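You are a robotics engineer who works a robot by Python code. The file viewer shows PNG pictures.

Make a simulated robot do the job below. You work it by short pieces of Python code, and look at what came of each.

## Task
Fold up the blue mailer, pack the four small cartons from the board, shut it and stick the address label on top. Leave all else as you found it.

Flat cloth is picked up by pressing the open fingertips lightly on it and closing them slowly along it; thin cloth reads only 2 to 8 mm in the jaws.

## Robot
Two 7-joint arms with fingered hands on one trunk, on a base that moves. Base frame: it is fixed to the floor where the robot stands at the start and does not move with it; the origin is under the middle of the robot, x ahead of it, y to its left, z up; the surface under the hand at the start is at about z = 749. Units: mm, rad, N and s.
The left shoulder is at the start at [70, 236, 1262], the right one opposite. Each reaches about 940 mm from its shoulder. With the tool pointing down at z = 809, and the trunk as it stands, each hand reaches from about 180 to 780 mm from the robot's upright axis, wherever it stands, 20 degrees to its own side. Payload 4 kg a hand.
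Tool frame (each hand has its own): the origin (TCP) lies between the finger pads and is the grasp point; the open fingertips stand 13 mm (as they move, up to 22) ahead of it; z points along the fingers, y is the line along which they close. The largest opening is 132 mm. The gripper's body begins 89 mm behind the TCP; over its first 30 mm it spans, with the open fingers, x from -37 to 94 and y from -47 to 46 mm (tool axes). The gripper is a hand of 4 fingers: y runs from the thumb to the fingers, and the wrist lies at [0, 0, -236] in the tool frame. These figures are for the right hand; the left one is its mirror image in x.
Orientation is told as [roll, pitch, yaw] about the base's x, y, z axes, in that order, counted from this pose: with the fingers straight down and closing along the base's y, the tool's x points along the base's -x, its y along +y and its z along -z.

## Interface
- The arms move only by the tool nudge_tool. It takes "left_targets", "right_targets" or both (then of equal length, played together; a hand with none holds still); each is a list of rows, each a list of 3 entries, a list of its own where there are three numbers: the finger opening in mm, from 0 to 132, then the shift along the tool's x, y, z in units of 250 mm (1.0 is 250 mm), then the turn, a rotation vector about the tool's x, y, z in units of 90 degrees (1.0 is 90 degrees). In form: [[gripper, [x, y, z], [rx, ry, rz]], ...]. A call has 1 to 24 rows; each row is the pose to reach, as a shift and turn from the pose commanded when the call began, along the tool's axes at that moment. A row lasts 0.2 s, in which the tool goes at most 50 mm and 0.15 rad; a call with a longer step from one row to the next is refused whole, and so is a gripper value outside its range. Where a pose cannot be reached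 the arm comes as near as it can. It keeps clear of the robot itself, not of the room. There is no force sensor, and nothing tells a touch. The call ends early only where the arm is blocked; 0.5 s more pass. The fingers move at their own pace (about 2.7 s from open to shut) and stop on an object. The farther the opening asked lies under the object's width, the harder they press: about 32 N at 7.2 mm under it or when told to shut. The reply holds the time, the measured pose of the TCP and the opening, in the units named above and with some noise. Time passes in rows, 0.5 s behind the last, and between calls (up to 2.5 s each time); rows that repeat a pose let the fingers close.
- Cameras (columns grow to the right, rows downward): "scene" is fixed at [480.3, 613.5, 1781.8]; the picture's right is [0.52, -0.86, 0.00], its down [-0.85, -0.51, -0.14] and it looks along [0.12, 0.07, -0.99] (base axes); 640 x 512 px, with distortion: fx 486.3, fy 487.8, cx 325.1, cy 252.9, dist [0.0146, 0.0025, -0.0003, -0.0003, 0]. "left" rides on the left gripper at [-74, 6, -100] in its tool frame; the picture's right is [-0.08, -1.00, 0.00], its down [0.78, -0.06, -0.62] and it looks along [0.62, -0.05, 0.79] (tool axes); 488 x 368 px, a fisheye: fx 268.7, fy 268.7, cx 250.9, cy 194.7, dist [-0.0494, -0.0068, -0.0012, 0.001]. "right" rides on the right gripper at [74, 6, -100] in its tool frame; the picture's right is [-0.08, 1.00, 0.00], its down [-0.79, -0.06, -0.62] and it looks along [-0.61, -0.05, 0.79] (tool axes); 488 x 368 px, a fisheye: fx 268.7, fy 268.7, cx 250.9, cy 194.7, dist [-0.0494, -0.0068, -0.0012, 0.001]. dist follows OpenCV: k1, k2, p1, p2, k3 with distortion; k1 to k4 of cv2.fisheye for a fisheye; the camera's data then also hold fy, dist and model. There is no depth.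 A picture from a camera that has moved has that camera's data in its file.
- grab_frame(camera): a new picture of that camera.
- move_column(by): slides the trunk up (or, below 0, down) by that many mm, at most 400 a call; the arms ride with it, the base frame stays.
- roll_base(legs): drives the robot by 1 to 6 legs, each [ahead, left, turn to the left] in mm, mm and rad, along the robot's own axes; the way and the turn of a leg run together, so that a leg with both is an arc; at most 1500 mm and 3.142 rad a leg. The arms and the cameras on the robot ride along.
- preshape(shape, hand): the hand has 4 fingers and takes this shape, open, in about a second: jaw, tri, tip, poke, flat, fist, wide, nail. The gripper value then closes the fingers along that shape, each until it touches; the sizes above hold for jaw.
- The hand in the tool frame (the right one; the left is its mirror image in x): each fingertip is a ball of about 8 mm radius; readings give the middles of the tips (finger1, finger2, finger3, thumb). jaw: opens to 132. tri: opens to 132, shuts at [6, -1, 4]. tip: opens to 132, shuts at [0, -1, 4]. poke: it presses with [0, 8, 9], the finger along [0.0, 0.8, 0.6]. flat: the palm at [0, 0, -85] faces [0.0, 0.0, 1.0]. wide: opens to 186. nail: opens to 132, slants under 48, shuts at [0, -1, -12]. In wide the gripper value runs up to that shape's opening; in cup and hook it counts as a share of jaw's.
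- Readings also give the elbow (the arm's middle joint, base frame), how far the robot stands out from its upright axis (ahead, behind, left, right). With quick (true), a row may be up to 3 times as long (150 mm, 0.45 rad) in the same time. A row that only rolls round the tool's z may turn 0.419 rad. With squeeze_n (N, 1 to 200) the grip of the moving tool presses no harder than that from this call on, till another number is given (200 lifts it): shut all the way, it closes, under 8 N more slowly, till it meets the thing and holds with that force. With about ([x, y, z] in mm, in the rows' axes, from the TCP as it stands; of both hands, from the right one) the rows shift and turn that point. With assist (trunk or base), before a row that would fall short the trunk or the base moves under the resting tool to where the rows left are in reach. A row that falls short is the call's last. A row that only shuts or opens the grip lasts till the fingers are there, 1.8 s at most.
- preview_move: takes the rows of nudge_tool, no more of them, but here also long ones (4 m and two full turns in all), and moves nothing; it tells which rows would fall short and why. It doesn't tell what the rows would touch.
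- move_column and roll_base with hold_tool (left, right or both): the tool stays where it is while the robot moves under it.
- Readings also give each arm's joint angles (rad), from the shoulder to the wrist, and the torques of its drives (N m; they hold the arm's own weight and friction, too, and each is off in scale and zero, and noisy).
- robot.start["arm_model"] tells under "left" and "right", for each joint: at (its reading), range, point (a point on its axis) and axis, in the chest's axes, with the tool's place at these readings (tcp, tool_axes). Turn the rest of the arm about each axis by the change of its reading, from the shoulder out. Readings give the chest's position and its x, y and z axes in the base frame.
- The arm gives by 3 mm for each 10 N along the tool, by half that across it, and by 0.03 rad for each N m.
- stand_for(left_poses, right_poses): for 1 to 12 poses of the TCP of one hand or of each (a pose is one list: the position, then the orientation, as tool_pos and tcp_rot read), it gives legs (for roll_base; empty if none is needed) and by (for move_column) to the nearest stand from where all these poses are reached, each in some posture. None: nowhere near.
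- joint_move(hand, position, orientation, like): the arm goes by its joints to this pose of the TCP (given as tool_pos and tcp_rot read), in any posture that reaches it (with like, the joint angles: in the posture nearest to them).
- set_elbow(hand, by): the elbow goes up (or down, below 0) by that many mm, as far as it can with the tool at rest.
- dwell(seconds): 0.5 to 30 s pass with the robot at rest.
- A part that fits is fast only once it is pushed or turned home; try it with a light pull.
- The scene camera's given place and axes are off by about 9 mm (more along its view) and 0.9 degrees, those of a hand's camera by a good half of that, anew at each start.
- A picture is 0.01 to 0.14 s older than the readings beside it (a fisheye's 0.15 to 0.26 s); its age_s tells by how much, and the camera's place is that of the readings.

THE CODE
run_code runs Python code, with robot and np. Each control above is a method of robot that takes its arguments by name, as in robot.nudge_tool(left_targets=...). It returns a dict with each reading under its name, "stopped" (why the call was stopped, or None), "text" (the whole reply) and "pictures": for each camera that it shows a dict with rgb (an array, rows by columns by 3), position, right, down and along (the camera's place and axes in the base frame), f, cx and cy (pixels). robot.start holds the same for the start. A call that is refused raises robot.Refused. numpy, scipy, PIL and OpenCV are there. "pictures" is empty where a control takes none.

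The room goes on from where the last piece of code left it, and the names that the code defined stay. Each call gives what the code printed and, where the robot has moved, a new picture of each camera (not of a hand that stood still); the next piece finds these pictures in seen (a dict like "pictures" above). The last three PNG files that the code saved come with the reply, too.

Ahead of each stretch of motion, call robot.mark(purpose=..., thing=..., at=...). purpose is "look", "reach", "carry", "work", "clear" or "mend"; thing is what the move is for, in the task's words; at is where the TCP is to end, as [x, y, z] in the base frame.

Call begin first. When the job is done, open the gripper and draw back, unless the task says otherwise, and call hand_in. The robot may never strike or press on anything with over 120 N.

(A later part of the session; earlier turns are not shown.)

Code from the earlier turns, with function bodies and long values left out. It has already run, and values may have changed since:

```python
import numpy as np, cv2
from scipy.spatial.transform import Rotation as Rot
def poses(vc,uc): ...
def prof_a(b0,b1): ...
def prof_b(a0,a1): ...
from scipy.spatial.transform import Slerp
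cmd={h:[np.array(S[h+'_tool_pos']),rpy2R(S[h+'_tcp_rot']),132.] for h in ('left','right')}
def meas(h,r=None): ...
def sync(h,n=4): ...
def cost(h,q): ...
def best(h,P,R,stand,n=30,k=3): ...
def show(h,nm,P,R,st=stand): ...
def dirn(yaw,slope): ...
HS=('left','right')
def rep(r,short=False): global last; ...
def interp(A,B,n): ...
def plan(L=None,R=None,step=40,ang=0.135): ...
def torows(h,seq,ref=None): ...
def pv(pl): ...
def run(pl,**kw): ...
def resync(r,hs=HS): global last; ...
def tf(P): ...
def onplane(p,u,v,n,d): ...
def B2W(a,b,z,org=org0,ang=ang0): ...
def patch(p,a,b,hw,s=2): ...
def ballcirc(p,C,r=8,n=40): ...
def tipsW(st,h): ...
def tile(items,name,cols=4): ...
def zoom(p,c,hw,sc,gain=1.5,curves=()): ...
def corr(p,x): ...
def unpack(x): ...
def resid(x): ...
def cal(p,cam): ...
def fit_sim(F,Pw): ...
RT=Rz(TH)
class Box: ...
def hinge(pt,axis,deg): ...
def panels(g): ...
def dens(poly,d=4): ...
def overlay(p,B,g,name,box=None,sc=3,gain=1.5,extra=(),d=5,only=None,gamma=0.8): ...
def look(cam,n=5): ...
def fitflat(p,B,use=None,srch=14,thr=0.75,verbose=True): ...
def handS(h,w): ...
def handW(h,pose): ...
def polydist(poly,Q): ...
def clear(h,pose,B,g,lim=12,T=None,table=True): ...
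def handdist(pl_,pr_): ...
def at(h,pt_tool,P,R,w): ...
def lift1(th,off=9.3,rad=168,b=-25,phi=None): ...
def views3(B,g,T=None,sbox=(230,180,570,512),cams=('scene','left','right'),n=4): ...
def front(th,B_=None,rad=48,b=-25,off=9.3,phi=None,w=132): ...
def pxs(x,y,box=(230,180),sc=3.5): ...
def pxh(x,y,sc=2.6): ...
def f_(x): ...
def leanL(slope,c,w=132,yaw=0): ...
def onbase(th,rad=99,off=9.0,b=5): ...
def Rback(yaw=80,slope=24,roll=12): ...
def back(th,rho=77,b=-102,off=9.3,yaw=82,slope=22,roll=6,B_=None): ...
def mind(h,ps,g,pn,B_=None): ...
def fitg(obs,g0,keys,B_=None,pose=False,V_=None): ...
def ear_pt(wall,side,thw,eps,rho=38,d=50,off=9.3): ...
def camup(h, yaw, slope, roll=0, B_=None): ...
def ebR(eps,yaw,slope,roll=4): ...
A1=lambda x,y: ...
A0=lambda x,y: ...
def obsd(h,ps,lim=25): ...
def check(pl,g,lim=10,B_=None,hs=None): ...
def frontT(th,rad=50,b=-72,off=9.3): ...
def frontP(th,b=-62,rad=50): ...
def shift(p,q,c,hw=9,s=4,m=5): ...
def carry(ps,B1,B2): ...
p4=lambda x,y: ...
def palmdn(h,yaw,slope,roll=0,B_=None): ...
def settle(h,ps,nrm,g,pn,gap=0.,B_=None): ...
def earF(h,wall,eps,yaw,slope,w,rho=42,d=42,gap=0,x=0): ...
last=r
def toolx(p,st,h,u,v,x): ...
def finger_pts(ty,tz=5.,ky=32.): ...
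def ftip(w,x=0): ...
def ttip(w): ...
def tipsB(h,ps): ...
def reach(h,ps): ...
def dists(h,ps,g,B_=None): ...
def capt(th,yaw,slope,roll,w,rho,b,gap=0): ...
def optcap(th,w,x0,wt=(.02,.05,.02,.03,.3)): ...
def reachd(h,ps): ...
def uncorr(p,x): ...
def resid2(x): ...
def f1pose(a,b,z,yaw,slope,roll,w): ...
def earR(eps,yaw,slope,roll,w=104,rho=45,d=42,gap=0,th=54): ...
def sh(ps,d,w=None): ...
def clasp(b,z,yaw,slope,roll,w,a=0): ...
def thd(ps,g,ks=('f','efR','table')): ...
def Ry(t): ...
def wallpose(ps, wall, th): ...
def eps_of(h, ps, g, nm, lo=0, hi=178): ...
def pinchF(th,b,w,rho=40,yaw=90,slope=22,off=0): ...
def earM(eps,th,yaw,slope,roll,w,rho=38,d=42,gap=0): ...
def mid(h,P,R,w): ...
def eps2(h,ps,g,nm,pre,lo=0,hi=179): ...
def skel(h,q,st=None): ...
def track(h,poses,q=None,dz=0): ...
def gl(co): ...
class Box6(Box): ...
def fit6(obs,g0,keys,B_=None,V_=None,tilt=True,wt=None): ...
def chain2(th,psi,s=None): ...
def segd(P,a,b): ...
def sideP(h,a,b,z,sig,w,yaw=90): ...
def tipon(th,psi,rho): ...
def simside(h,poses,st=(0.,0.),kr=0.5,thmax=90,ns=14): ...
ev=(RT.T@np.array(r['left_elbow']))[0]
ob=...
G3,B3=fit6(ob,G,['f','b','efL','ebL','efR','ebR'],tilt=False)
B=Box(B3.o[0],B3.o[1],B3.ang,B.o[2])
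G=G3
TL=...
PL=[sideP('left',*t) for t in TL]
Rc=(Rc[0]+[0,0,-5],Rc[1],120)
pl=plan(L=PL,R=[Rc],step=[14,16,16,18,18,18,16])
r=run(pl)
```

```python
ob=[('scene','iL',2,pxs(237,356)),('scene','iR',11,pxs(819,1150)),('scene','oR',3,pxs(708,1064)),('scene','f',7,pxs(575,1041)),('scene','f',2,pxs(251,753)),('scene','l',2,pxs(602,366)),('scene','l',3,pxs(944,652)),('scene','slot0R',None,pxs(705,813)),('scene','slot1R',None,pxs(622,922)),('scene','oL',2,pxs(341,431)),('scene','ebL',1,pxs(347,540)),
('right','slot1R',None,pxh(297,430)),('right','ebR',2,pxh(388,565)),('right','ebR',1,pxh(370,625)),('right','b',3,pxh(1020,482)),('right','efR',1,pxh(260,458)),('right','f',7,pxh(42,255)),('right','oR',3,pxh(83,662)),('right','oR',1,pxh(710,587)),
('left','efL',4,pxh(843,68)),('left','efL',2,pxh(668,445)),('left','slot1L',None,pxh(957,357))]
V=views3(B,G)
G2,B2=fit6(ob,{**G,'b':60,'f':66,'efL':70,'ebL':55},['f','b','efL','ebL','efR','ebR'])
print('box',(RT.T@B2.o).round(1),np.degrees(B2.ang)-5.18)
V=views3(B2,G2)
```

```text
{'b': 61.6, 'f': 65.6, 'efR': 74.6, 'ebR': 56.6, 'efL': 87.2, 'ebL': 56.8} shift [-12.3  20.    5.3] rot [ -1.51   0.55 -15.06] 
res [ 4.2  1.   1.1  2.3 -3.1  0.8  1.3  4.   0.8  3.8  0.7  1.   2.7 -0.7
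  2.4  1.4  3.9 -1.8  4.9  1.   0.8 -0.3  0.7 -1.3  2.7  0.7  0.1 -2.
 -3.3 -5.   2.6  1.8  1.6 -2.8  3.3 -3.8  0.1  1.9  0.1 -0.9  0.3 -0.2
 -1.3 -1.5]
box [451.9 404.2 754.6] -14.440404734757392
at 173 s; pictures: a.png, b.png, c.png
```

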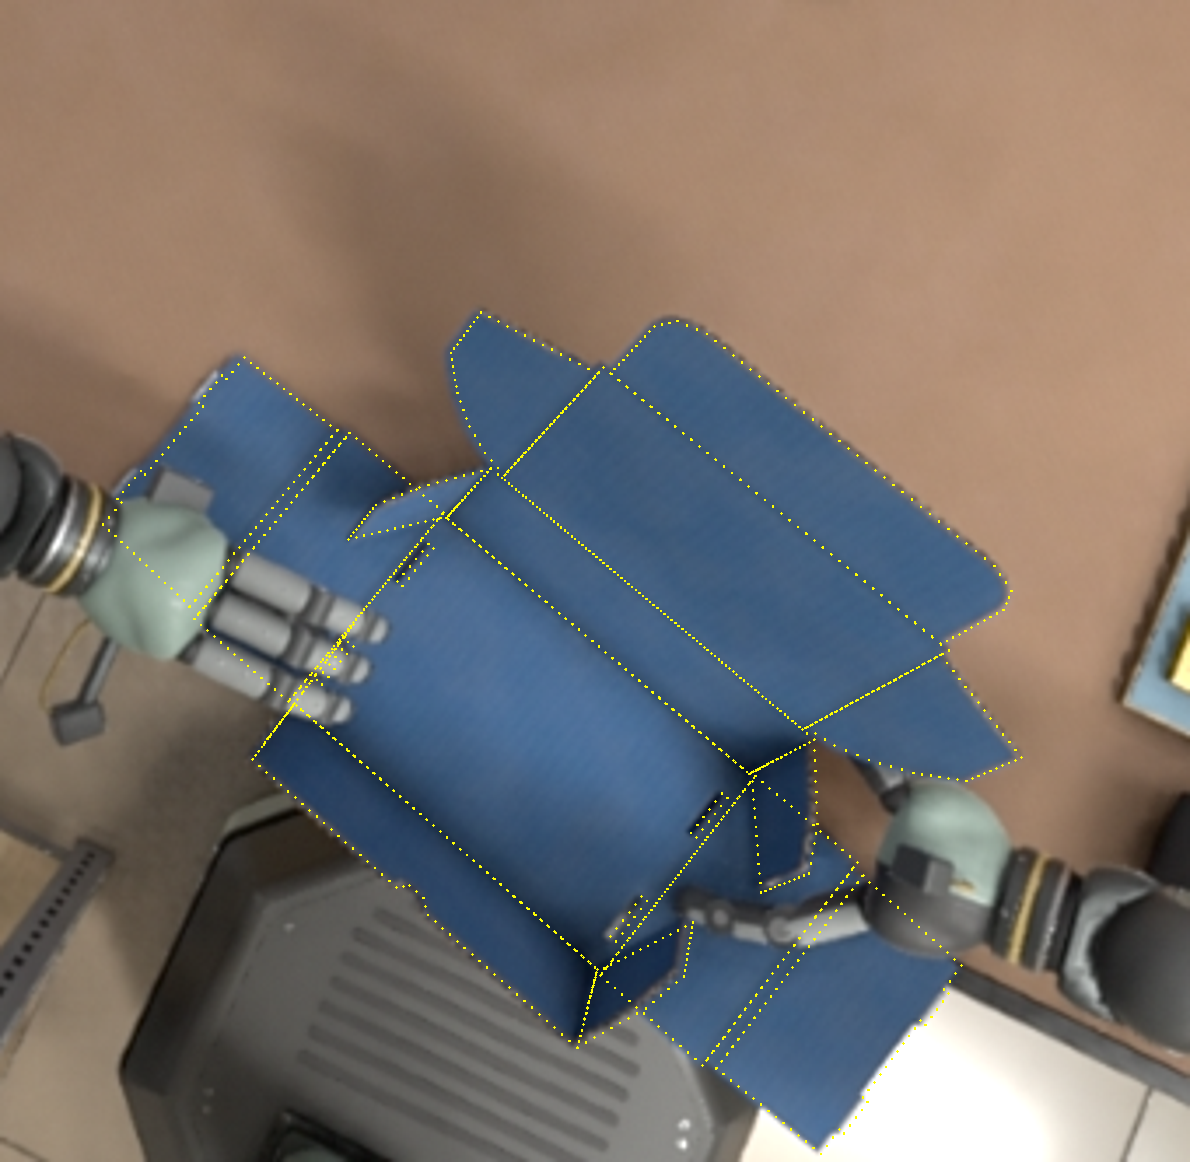

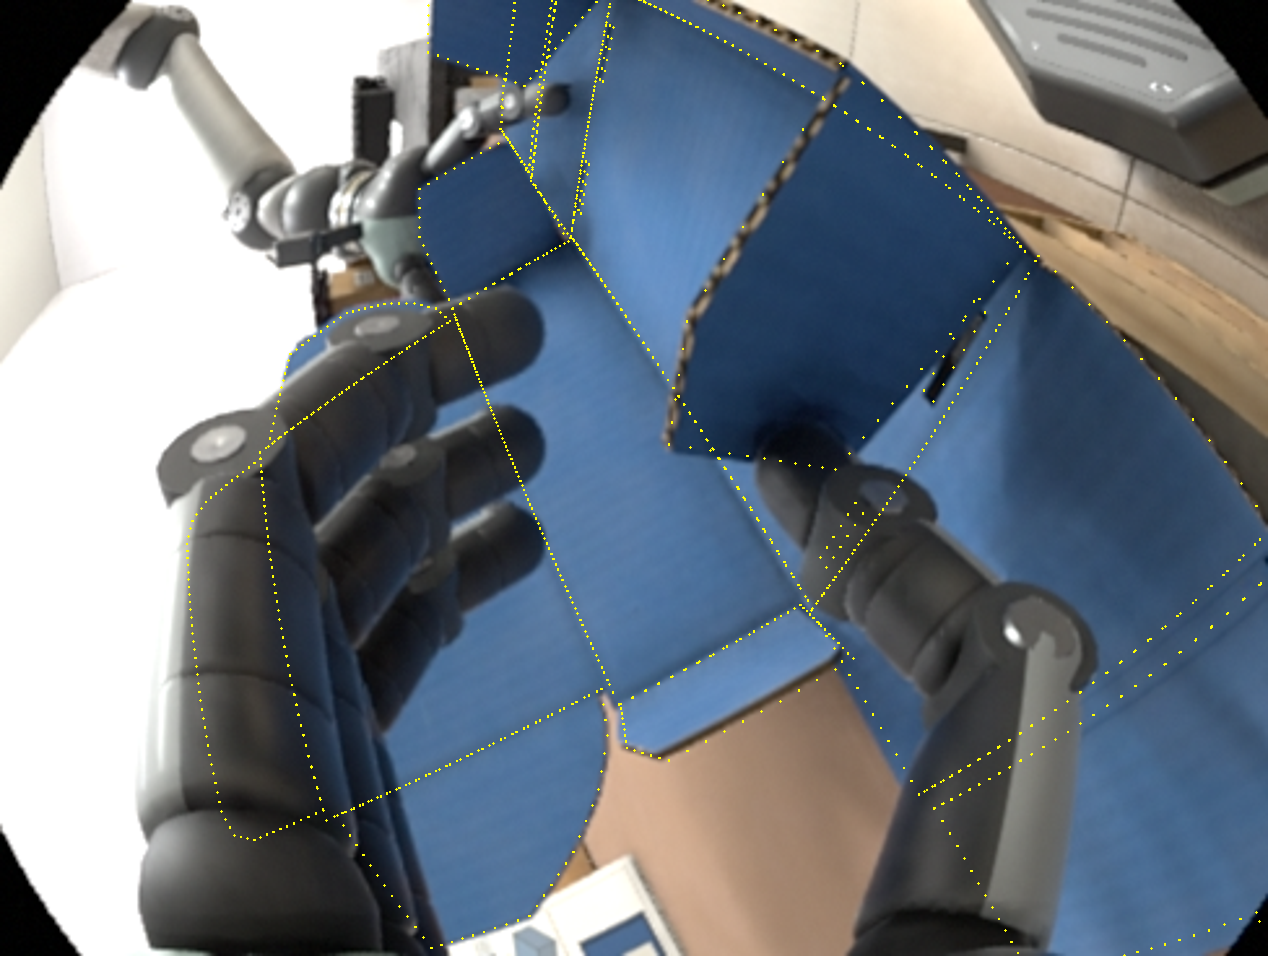

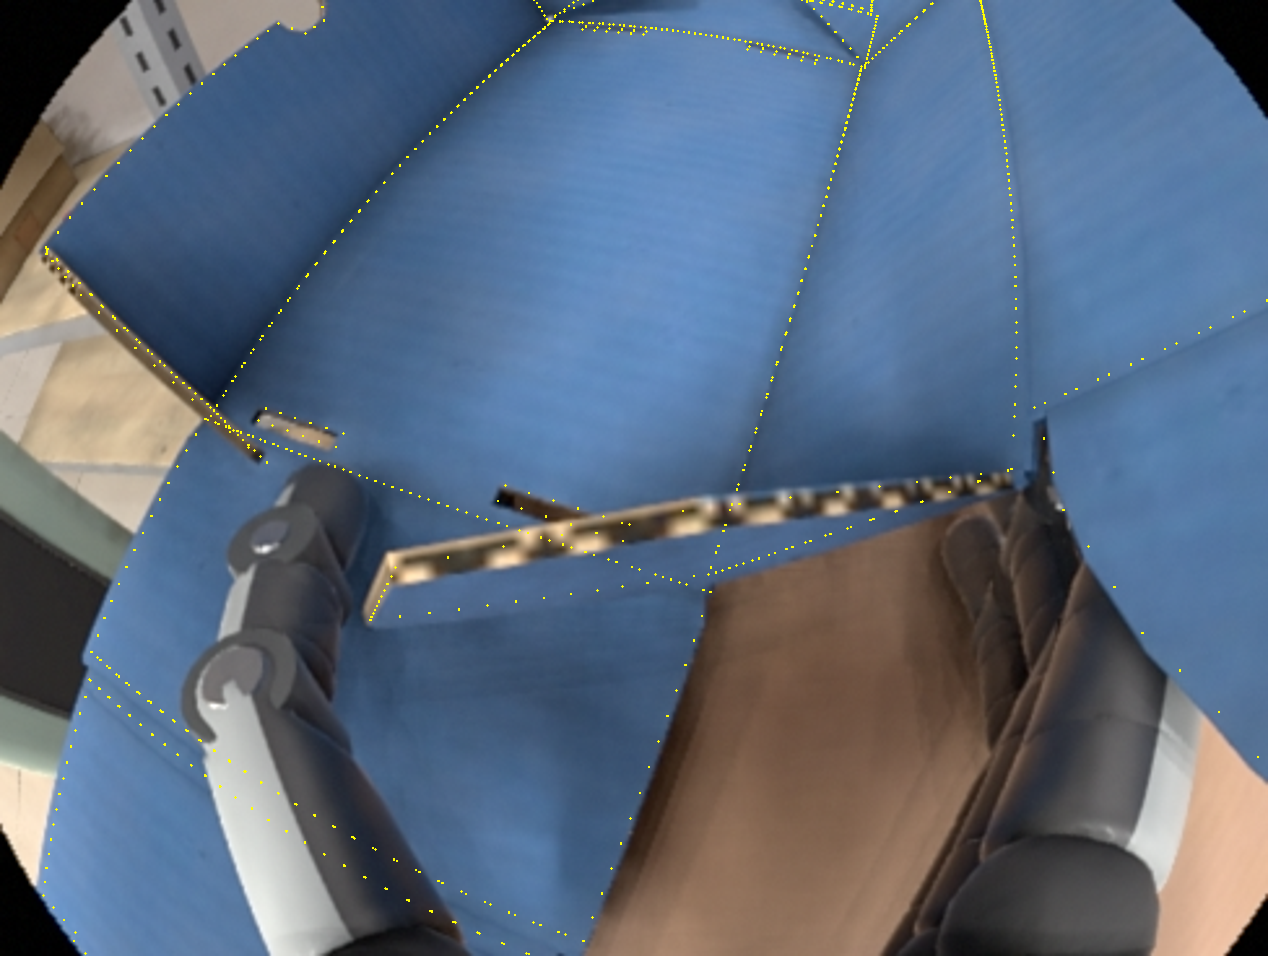

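```python
B=Box(B2.o[0],B2.o[1],B2.ang,749.3); G=G2
for h in HS:
    p_,R_=meas(h); z_=B.R.T@R_[:,2]
    print(h,B.inv(p_).round(),'yaw',np.degrees(np.arctan2(abs(z_[1]),z_[0])).round(1),B.inv(tipsW(last,h)).round().tolist(),last[h+'_fingertips'],clear(h,(p_,R_,last[h+'_width']),B2,G,lim=14))
for b_ in (-118,-54,0,94,118):
    e0=RT.T@B.p(0,b_,0); print(b_,'table edge at a=',round((432.5-e0[0])/np.cos(B.ang-np.radians(5.18)),1))
Pn=panels(G); ar={k:0.5*np.linalg.norm(np.cross(v-v[0],np.roll(v,-1,0)-v[0]).sum(0)) for k,v in Pn.items() if not k.startswith('slot')}
com=sum(ar[k]*Pn[k].mean(0) for k in ar)/sum(ar.values()); print('com',com.round(),(RT.T@B.p(com)).round(),sum(ar.values())/1e6)
print({k:Pn[k].round().tolist() for k in ('efR','ebR','efL','ebL')})
```

```text
left [-27. 123.  84.] yaw 75.2 [[-46.0, 102.0, 107.0], [-24.0, 108.0, 107.0], [-1.0, 114.0, 106.0], [-30.0, 133.0, 57.0]] [[-23.9, 27.2, 4.9], [-0.3, 27.0, 4.8], [23.5, 26.5, 4.8], [-0.3, -29.3, 3.1]] thtip/efL:3 th/efL:8
right [  59. -107.   28.] yaw 110.4 [[117.0, -67.0, 48.0], [121.0, -77.0, 27.0], [125.0, -88.0, 7.0], [-6.0, -128.0, 24.0]] [[23.4, 68.5, 5.7], [0.6, 67.8, 5.4], [-22.4, 66.9, 4.6], [-0.1, -69.1, 4.0]] f3tip/table:-1 f1/wR:-1 f3/table:1 th/ebR:2 thtip/oR:4 f1/b:6 f1/ebR:6
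-118 table edge at a= 10.3
-54 table edge at a= -6.1
0 table edge at a= -20.0
94 table edge at a= -44.2
118 table edge at a= -50.4
com [46. -0. 59.] [497. 392. 808.] 0.18480474000000002
{'efR': [[-72.0, -115.0, 4.0], [-14.0, -133.0, 32.0], [-36.0, -133.0, 80.0], [-61.0, -127.0, 83.0], [-102.0, -115.0, 69.0]], 'ebR': [[72.0, -115.0, 4.0], [24.0, -152.0, 31.0], [49.0, -152.0, 78.0], [72.0, -139.0, 80.0], [106.0, -115.0, 66.0]], 'efL': [[-72.0, 115.0, 4.0], [-12.0, 118.0, 33.0], [-33.0, 118.0, 81.0], [-60.0, 117.0, 83.0], [-102.0, 115.0, 69.0]], 'ebL': [[72.0, 115.0, 4.0], [23.0, 152.0, 31.0], [49.0, 152.0, 78.0], [72.0, 139.0, 80.0], [106.0, 115.0, 66.0]]}
at 173 s; pictures: none, as the robot has not moved
```

```python
RV=palmdn('left',90,90); Ra=cmd['left'][1]; sl=Slerp([0,1],Rot.from_matrix([Ra,RV]))
LW=[(B.p(-22,132,128),sl(0.15).as_matrix(),70),(B.p(5,60,135),sl(0.8).as_matrix(),120),(B.p(12,22,90),RV,122),(B.p(12,22,26),RV,122),(B.p(12,22,7),RV,122)]
pl=plan(L=LW,step=[25,35,35,32,10]); print(len(pl['left']),[round(p_[2]) for p_ in pl['left']])
check(pl,G,lim=12)
ws=38+5*np.arange(len(pl['left'])); print('slow'); check({'left':[(p_[0],p_[1],min(p_[2],w_)) for p_,w_ in zip(pl['left'],ws)]},G,lim=12)
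print(robot.preview_move(left_targets=torows('left',pl['left']))['text'])
print('lid up:',clear('left',(B.p(12,22,14),RV,122),B,{**G,'b':90,'f':90},lim=20,table=False))
```

```text
14 [54, 70, 78, 87, 95, 103, 112, 120, 121, 122, 122, 122, 122, 122]
11 L: f1tip/base:10 f2tip/base:10 f3tip/base:10 thtip/base:11 
12 L: f1tip/base:1 f2tip/base:1 f3tip/base:1 thtip/base:2 
13 L: f1tip/base:-9 f2tip/base:-9 f3tip/base:-9 thtip/base:-8 
slow
0 L: thtip/efL:11 
11 L: f1tip/base:10 f2tip/base:10 f3tip/base:10 thtip/base:11 
12 L: f1tip/base:1 f2tip/base:1 f3tip/base:1 thtip/base:2 
13 L: f1tip/base:-9 f2tip/base:-9 f3tip/base:-9 thtip/base:-8 
every row is in reach
left fingertips at the last pose, as now bent (base frame): [[403.0, 441.0, 750.0], [426.0, 437.0, 750.0], [448.0, 433.0, 750.0], [435.0, 492.0, 752.0]]
lid up: f1tip/base:-2 f2tip/base:-2 f3tip/base:-2 thtip/base:-1 f1/base:4 f2/base:4 f3/base:4
at 173 s; pictures: scene
```

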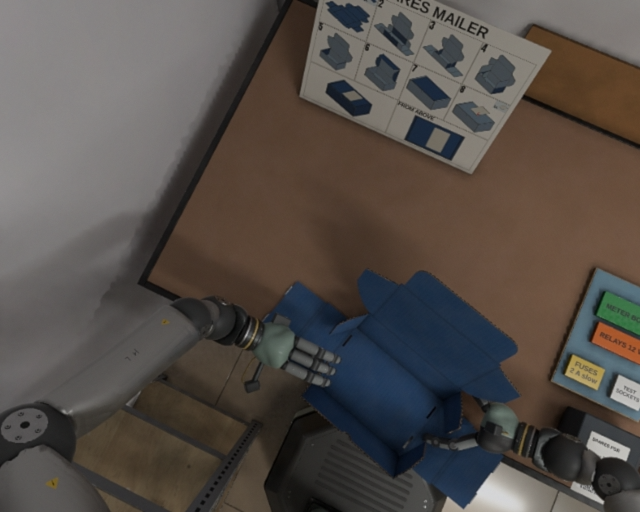

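```python
LW=[(B.p(-22,132,128),sl(0.15).as_matrix(),90),(B.p(5,60,135),sl(0.8).as_matrix(),114),(B.p(12,24,90),RV,114),(B.p(12,24,28),RV,114),(B.p(12,24,7),RV,114)]
pl=plan(L=LW,step=[25,35,35,25,8])
robot.mark(purpose='mend',thing='base of the mailer',at=LW[-1][0].round().tolist())
r=run(pl)
print(B.inv(tipsW(r,'right')).round().tolist(), B.inv(tipsW(r,'left')).round().tolist())
V=views3(B,{**G,'efL':60})
```

```text
t 176.2 stopped None
  >> left joints allow a turn about the tool's z of: [4.014, -2.443]
  left pos [429.9 464.  765. ] err [ 0.6 -1.1  8.7] rot err [-0.007  0.008 -0.005] w 112.7 elbow [ 354.  712. 1194.] q [ 1.03  0.66 -1.79  1.79 -1.09 -0.52  0.78]
  right pos [454.6 327.4 777.6] err [0.3 0.1 0.9] rot err [ 0.007 -0.008  0.006] w 119.5 elbow [ 329. -112. 1079.] q [ 0.44  0.56 -1.14  1.36 -0.74  0.31  1.72]
[[117.0, -68.0, 48.0], [120.0, -78.0, 28.0], [125.0, -89.0, 7.0], [-6.0, -130.0, 25.0]] [[-11.0, -42.0, 11.0], [13.0, -42.0, 11.0], [36.0, -42.0, 10.0], [14.0, 91.0, 12.0]]
at 176 s; pictures: scene, left, a.png, b.png, c.png
```

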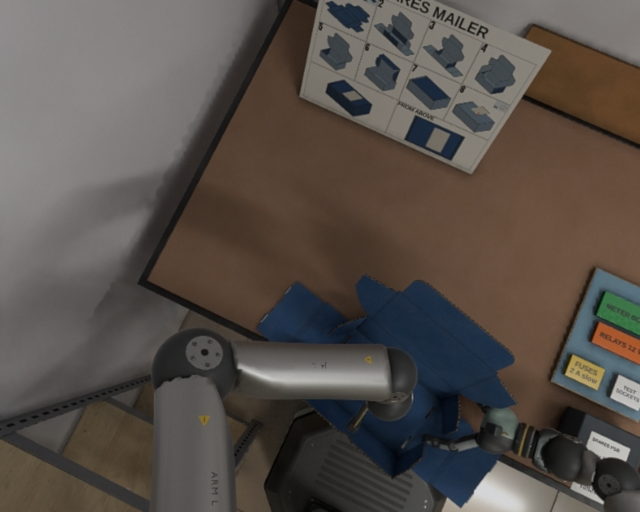

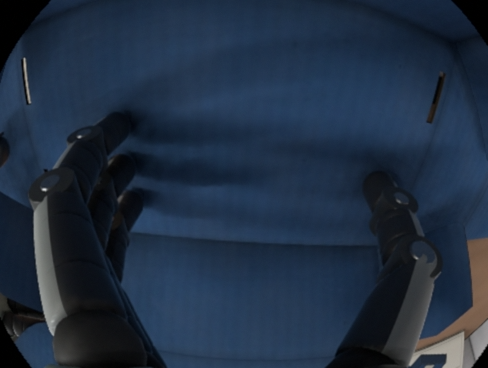

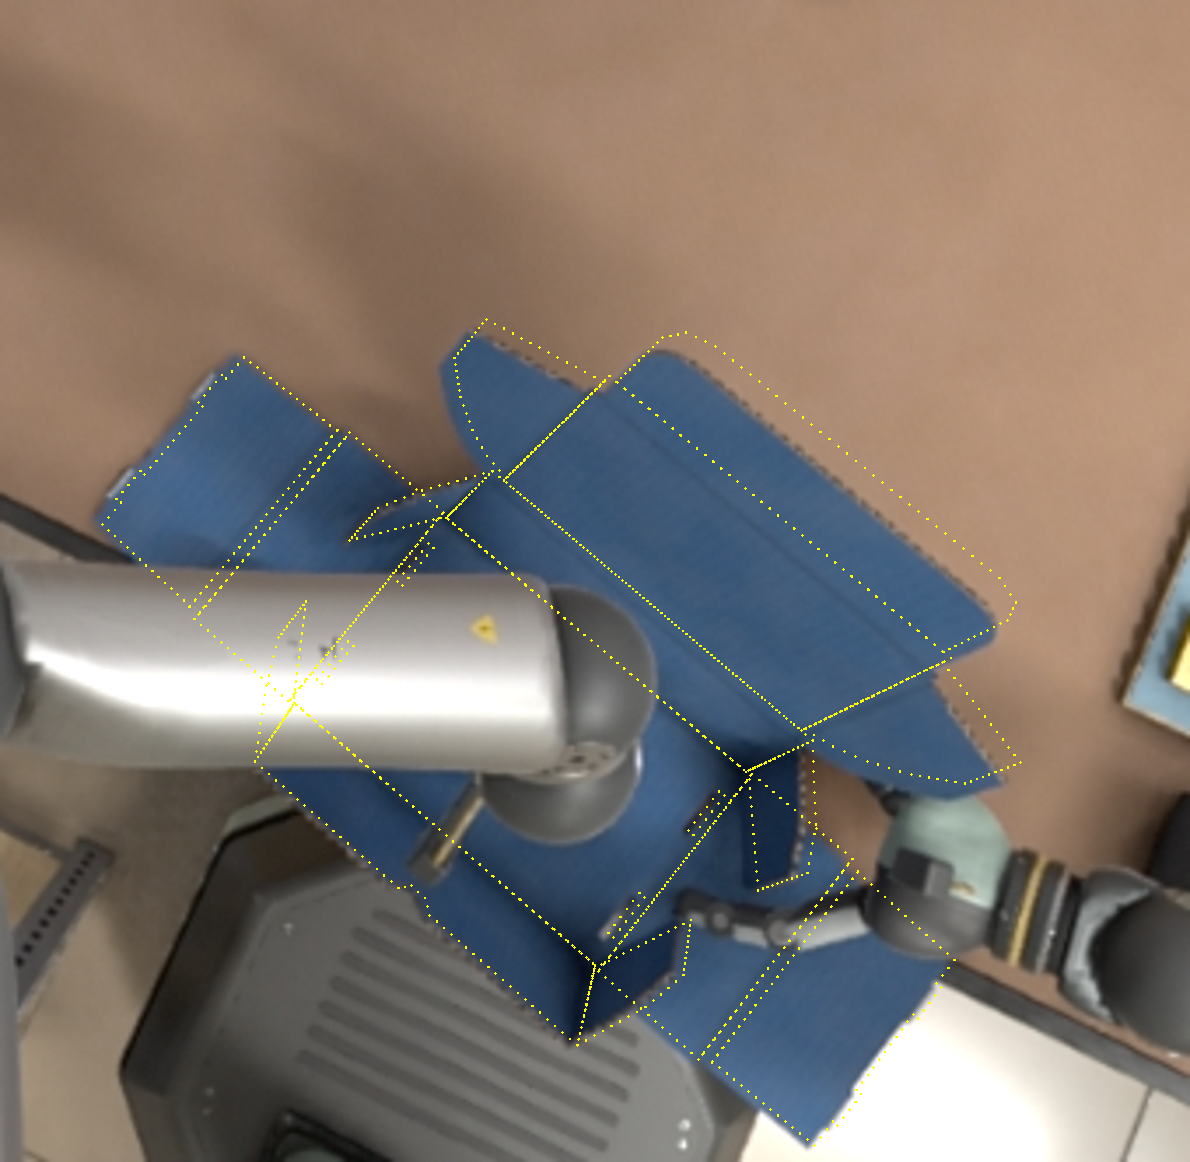

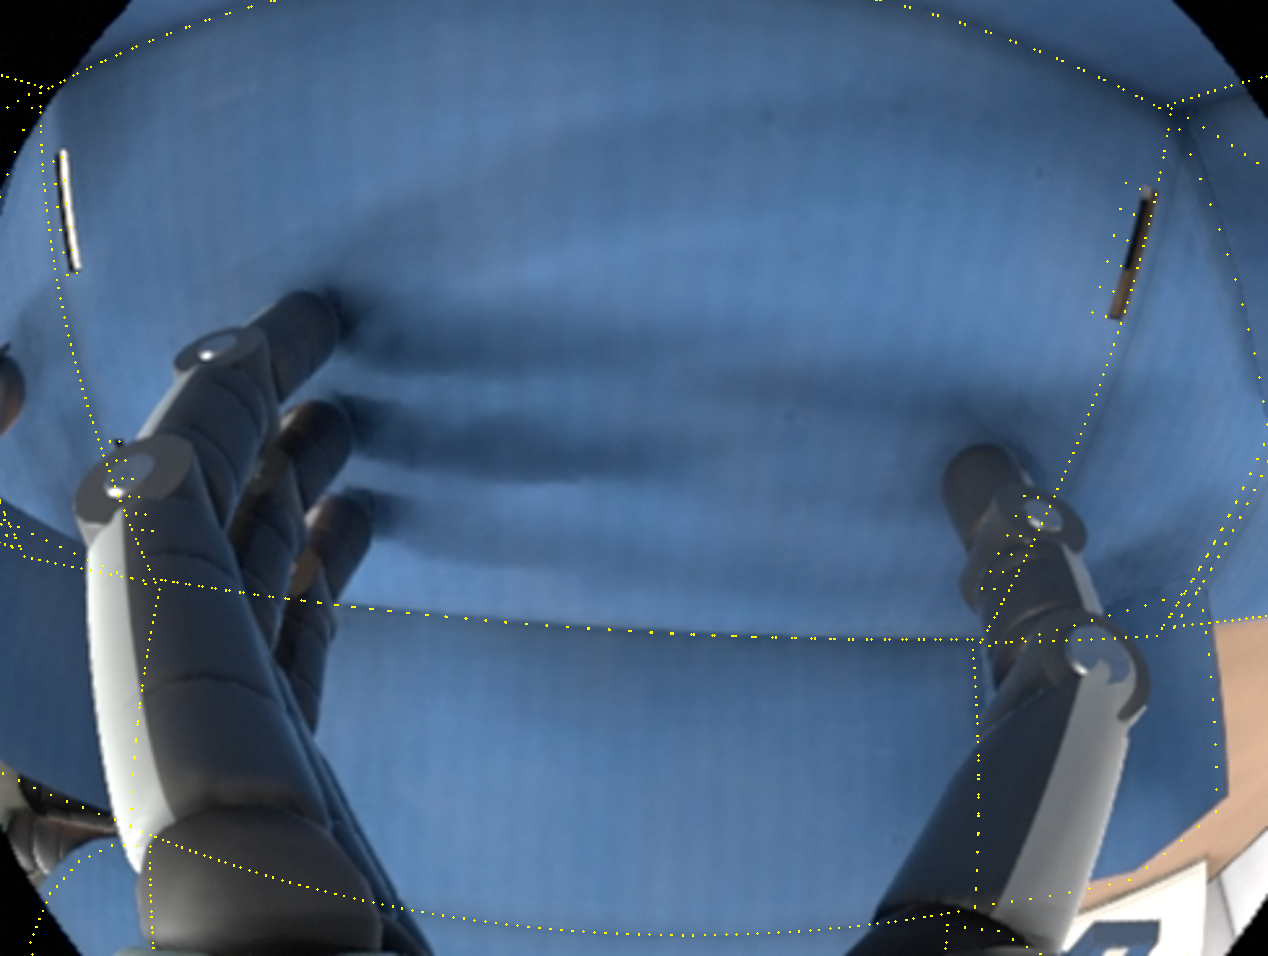

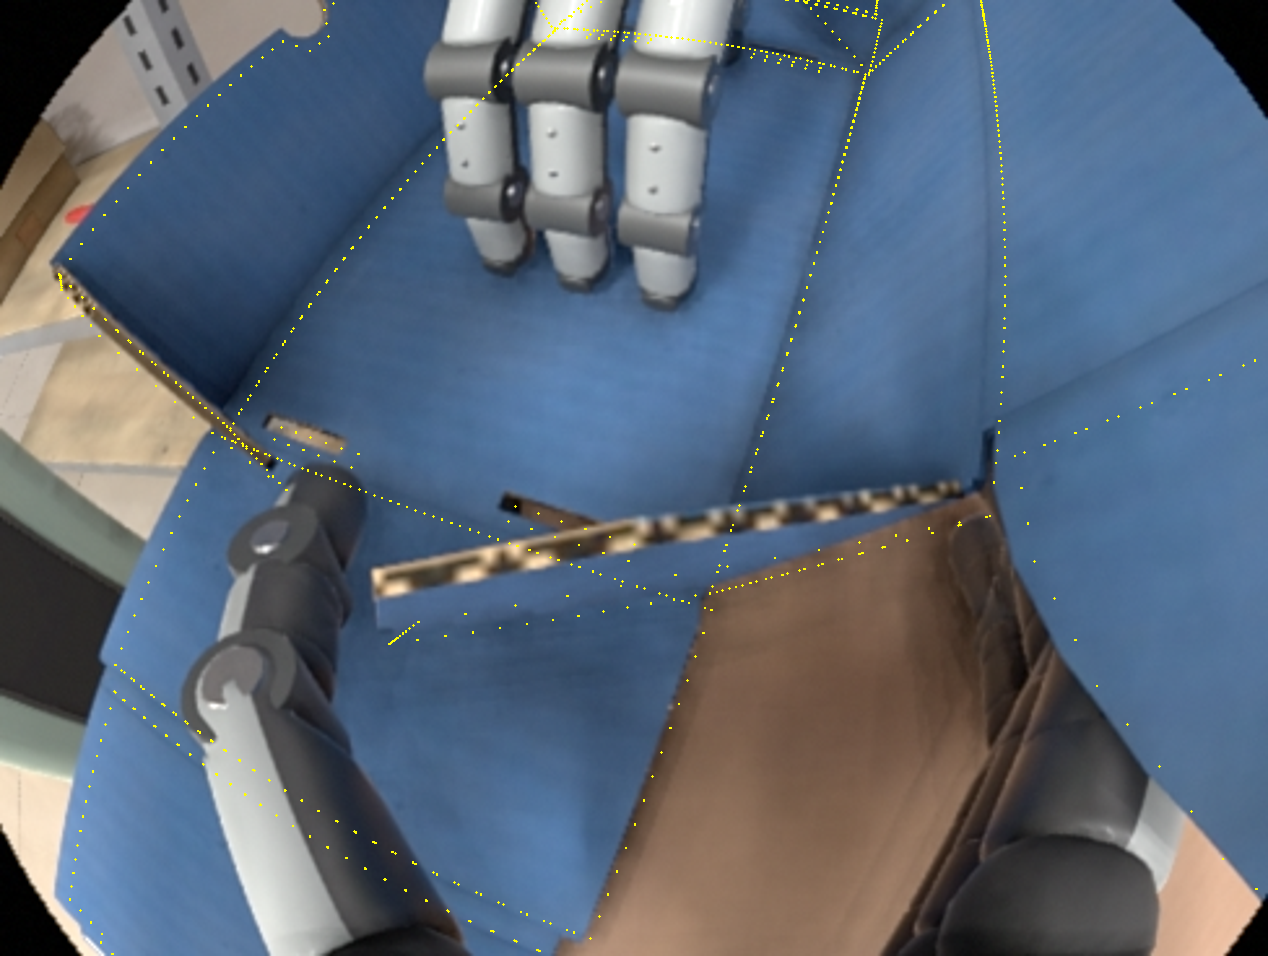

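```python
ob=[('scene','iL',2,pxs(237,355)),('scene','iL',11,pxs(94,520)),('scene','iR',11,pxs(808,1147)),('scene','f',7,pxs(573,1041)),('scene','l',2,pxs(597,385)),('scene','l',3,pxs(936,677)),
('right','slot1R',None,pxh(306,434)),('right','ebR',2,pxh(378,585)),('right','b',3,pxh(968,486)),('right','efR',1,pxh(271,465)),('right','f',7,pxh(55,266)),('right','oR',3,pxh(101,662)),('right','oR',1,pxh(707,588)),
('left','slot1L',None,pxh(1133,253)),('left','slot1R',None,pxh(68,210))]
G,B3=fit6(ob,{**G,'efL':61},['f','b','efR','ebR'],tilt=False); B=Box(B3.o[0],B3.o[1],B3.ang,749.3)
print('box',(RT.T@B.o).round(1),np.degrees(B.ang)-5.18)
CS=[(62,109,24,-18,112,60,-88),(64,108,23.5,-34,135,61,-96),(69,109,24,-31,162,59.5,-99),(76,110,25,-24,182,58,-99),(85,110,26.5,-13,186,56,-99),(90,106,28,-3,186,55,-100),(92,99,28,2,186,54,-101),(92,93,28,3,186,54,-101),(92,88,28,3,186,54,-101)]
CP=[capt(*c) for c in CS]
for c,ps in zip(CS,CP):
    print(c[:2],B.inv(ps[0]).round(),tipsB('right',ps)['thtip'],tipsB('right',ps)['f3tip'],'| th',thd(ps,{**G,'b':c[0]},('f','efR','ebR')),thd((ps[0],ps[1],ps[2]-20),{**G,'b':c[0]},('f','efR','ebR')),obsd('right',ps),reach('right',ps)[:2],handdist((*meas('left'),114),ps))
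pl=plan(R=CP[:8],step=[9,9,7,8,8,8,8,8]); print(len(pl['right']),[round(p_[2]) for p_ in pl['right']])
for ps in pl['right'][:10]: print(tipsB('right',ps)['thtip'],thd(ps,{**G,'b':63},('efR','ebR')),clear('right',ps,B,{**G,'b':63},lim=3))
```

```text
{'b': 64.2, 'f': 63.7, 'efR': 74.9, 'ebR': 56.8, 'efL': 61, 'ebL': 56.8} shift [-1.8  2.5  0. ] rot [-0.    0.   -0.25] 
res [ 2.1  0.4  2.5  1.3 -0.2 -0.4 -3.1  4.  -0.8  1.9  0.9 -1.7  2.8  0.8
  2.6 -0.4 -2.9 -0.4  2.5  1.7  2.5  0.5  5.  -3.7 -1.1  3.6 -1.9 -1.8
  0.4 -1.7]
box [450.8 407.1 749.3] -14.6920894251928
(62, 109) [  46. -115.   49.] [-17.0, -124.0, 66.0] [101.0, -109.0, 9.0] | th [68.6, 5.4, 29.7] [75.5, 12.6, 28.8] wrist/disp:22 (532, 0.0002) ('f3', 'f1tip', 67)
(64, 108) [  37. -114.   73.] [-30.0, -116.0, 112.0] [91.0, -118.0, 15.0] | th [76.6, 26.3, 48.4] [81.0, 25.6, 47.5]  (507, 0.0) ('f3', 'f2tip', 72)
(69, 109) [  20. -114.   73.] [-58.0, -127.0, 118.0] [91.0, -122.0, 15.0] | th [60.3, 26.5, 55.1] [59.3, 20.7, 54.4]  (499, 0.0) ('f3', 'f1tip', 74)
(76, 110) [   6. -116.   65.] [-83.0, -143.0, 108.0] [94.0, -122.0, 14.0] | th [44.1, 25.5, 55.9] [39.0, 14.2, 55.9]  (495, 0.0) ('f3', 'f1tip', 72)
(85, 110) [  -5. -123.   50.] [-99.0, -160.0, 77.0] [93.0, -121.0, 15.0] | th [36.8, 32.6, 57.4] [30.6, 23.6, 57.1]  (495, 0.0) ('f3', 'f1tip', 65)
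(90, 106) [  -8. -125.   35.] [-104.0, -163.0, 46.0] [95.0, -121.0, 16.0] | th [39.8, 39.7, 56.0] [31.5, 30.9, 55.9]  (489, 0.0) ('f3', 'f1tip', 62)
(92, 99) [  -8. -118.   27.] [-107.0, -148.0, 30.0] [96.0, -122.0, 15.0] | th [28.9, 28.9, 51.9] [19.6, 19.6, 51.9]  (481, 0.0) ('f3', 'f1tip', 63)
(92, 93) [  -5. -108.   25.] [-107.0, -128.0, 27.0] [98.0, -122.0, 16.0] | th [12.9, 12.9, 47.3] [5.1, 5.1, 47.3]  (473, 0.0) ('f3', 'f1tip', 65)
(92, 88) [ -1. -99.  25.] [-105.0, -111.0, 27.0] [100.0, -123.0, 16.0] | th [-1.9, -1.9, 43.8] [-6.7, -6.9, 43.8]  (466, 0.0001) ('f3', 'f1tip', 68)
22 [118, 116, 114, 112, 120, 127, 135, 144, 153, 162, 169, 175, 182, 183, 185, 186, 186, 186, 186, 186, 186, 186]
[-9.0, -130.0, 35.0] [-3.1, 11.8] f1/wR:-4 thtip/efR:-3 f3tip/table:-2 th/efR:-0 f3/table:1
[-12.0, -128.0, 46.0] [-0.7, 18.6] f1/wR:-4 f3tip/table:-1 thtip/efR:-1 f3/table:1 th/efR:1
[-15.0, -126.0, 56.0] [2.2, 24.1] f1/wR:-3 f3tip/table:-0 f3/table:2 thtip/efR:2
[-17.0, -124.0, 66.0] [5.4, 29.0] f1/wR:-3 f3tip/table:1 f1/b:1 f1/ebR:1 f1tip/b:2 f1/l:3
[-22.0, -121.0, 81.0] [8.5, 33.8] f1/wR:-3 f1/b:1 f1/ebR:1 f1/l:3
[-27.0, -118.0, 96.0] [14.0, 40.5] f1/wR:-5 f1/b:0 f1/ebR:0 f1/l:2
[-30.0, -116.0, 112.0] [26.3, 48.7] f1/wR:-5 f1/ebR:-1 f1/b:-1 f2/ebR:1 f2/b:1 f1/l:2 f3tip/ebR:2
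[-39.0, -119.0, 114.0] [25.6, 51.4] f1/wR:-4 f1/b:-3 f1/ebR:-3 f2/b:-0 f2/ebR:-0 f1/l:1 f2tip/b:2
[-48.0, -123.0, 116.0] [25.6, 53.9] f1/b:-5 f1/ebR:-5 f1/wR:-4 f2/b:-1 f2/ebR:-1 f1/l:0 f1tip/b:2
[-58.0, -127.0, 118.0] [26.5, 56.3] f1/b:-6 f1/ebR:-6 f1/wR:-3 f2/b:-1 f2/ebR:-1 f1/l:-0 f1tip/b:2
at 176 s; pictures: none, as the robot has not moved
```

```python
CP[0]=capt(62,109,24,-18,100,60,-88); CP[1]=capt(64,108,23.5,-34,122,61,-96); CP[2]=capt(69,109,24,-32,154,59.5,-99); CP[3]=capt(76,110,25,-26,184,58,-99)
pl=plan(R=CP[:4],step=[9,7,4,4]); pl['right'][0]=(pl['right'][0][0],pl['right'][0][1],104); pl['right'][1]=(pl['right'][1][0],pl['right'][1][1],100);pl['right'][2]=(pl['right'][2][0],pl['right'][2][1],100)
print(len(pl['right']),[round(p_[2]) for p_ in pl['right']])
print([thd(ps,{**G,'b':63},('efR','ebR')) for ps in pl['right']])
robot.mark(purpose='mend',thing='back and front walls of the mailer',at=CP[3][0].round().tolist())
r=run(pl,squeeze_n=200)
print(B.inv(tipsW(r,'right')).round().tolist(), r['right_fingertips'])
if r['right_width']>175 and not r['stopped']:
    pl=plan(R=CP[4:8],step=[10,10,9,8]); r=run(pl)
    print(B.inv(tipsW(r,'right')).round().tolist(), r['right_fingertips'])
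V=views3(B,{**G,'b':85})
```

```text
38 [104, 100, 100, 112, 110, 108, 106, 104, 102, 100, 101, 102, 104, 105, 106, 107, 109, 110, 111, 112, 113, 115, 116, 117, 118, 120, 121, 122, 128, 135, 141, 148, 154, 160, 166, 172, 178, 184]
[[17.3, -5.7], [26.9, -8.0], [34.7, -10.0], [36.8, -9.8], [45.7, -8.6], [54.8, -7.8], [63.9, -8.1], [73.2, -8.2], [82.5, -4.2], [92.0, -0.1], [85.2, -4.6], [78.7, -9.1], [72.4, -9.5], [66.5, -9.8], [60.9, -10.0], [55.8, -10.1], [51.4, -8.2], [47.6, -9.6], [44.7, -10.4], [41.9, -5.5], [39.1, 1.2], [36.4, 7.8], [33.8, 14.8], [31.2, 21.9], [28.8, 27.7], [26.4, 33.6], [25.1, 39.7], [25.5, 45.3], [23.8, 47.5], [23.5, 50.0], [24.1, 52.2], [25.1, 54.4], [26.5, 56.6], [25.5, 57.1], [24.9, 57.5], [25.3, 58.1], [26.8, 58.9], [28.0, 59.9]]
t 178.2 stopped stopped in row 8 (right hand): the arm was blocked; the commanded pose is now the measured one
  >> right joints allow a turn about the tool's z of: [1.745, -5.934]
  >> stopped in row 8 (right hand): the arm was blocked; the commanded pose is now the measured one
  left pos [436.9 463.8 765.1] err [ 7.6 -1.3  8.8] rot err [-0.006  0.01   0.01 ] w 115.0 elbow [ 354.  715. 1194.] q [ 1.03  0.65 -1.78  1.78 -1.1  -0.52  0.8 ]
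  right pos [502.6 331.3 785.4] err [19.5 13.   0.6] rot err [ 0.113 -0.295  0.154] w 94.6 elbow [ 353.  -80. 1080.] q [ 0.51  0.46 -1.1   1.11 -0.83  0.52  1.77]
[[157.0, -69.0, 49.0], [160.0, -76.0, 29.0], [174.0, -83.0, 6.0], [58.0, -111.0, 40.0]] [[22.2, 53.7, 5.1], [0.8, 56.5, 5.4], [-22.7, 70.7, 2.2], [-0.2, -52.0, 4.1]]
at 178 s; pictures: scene, right, left, a.png, b.png, c.png
```

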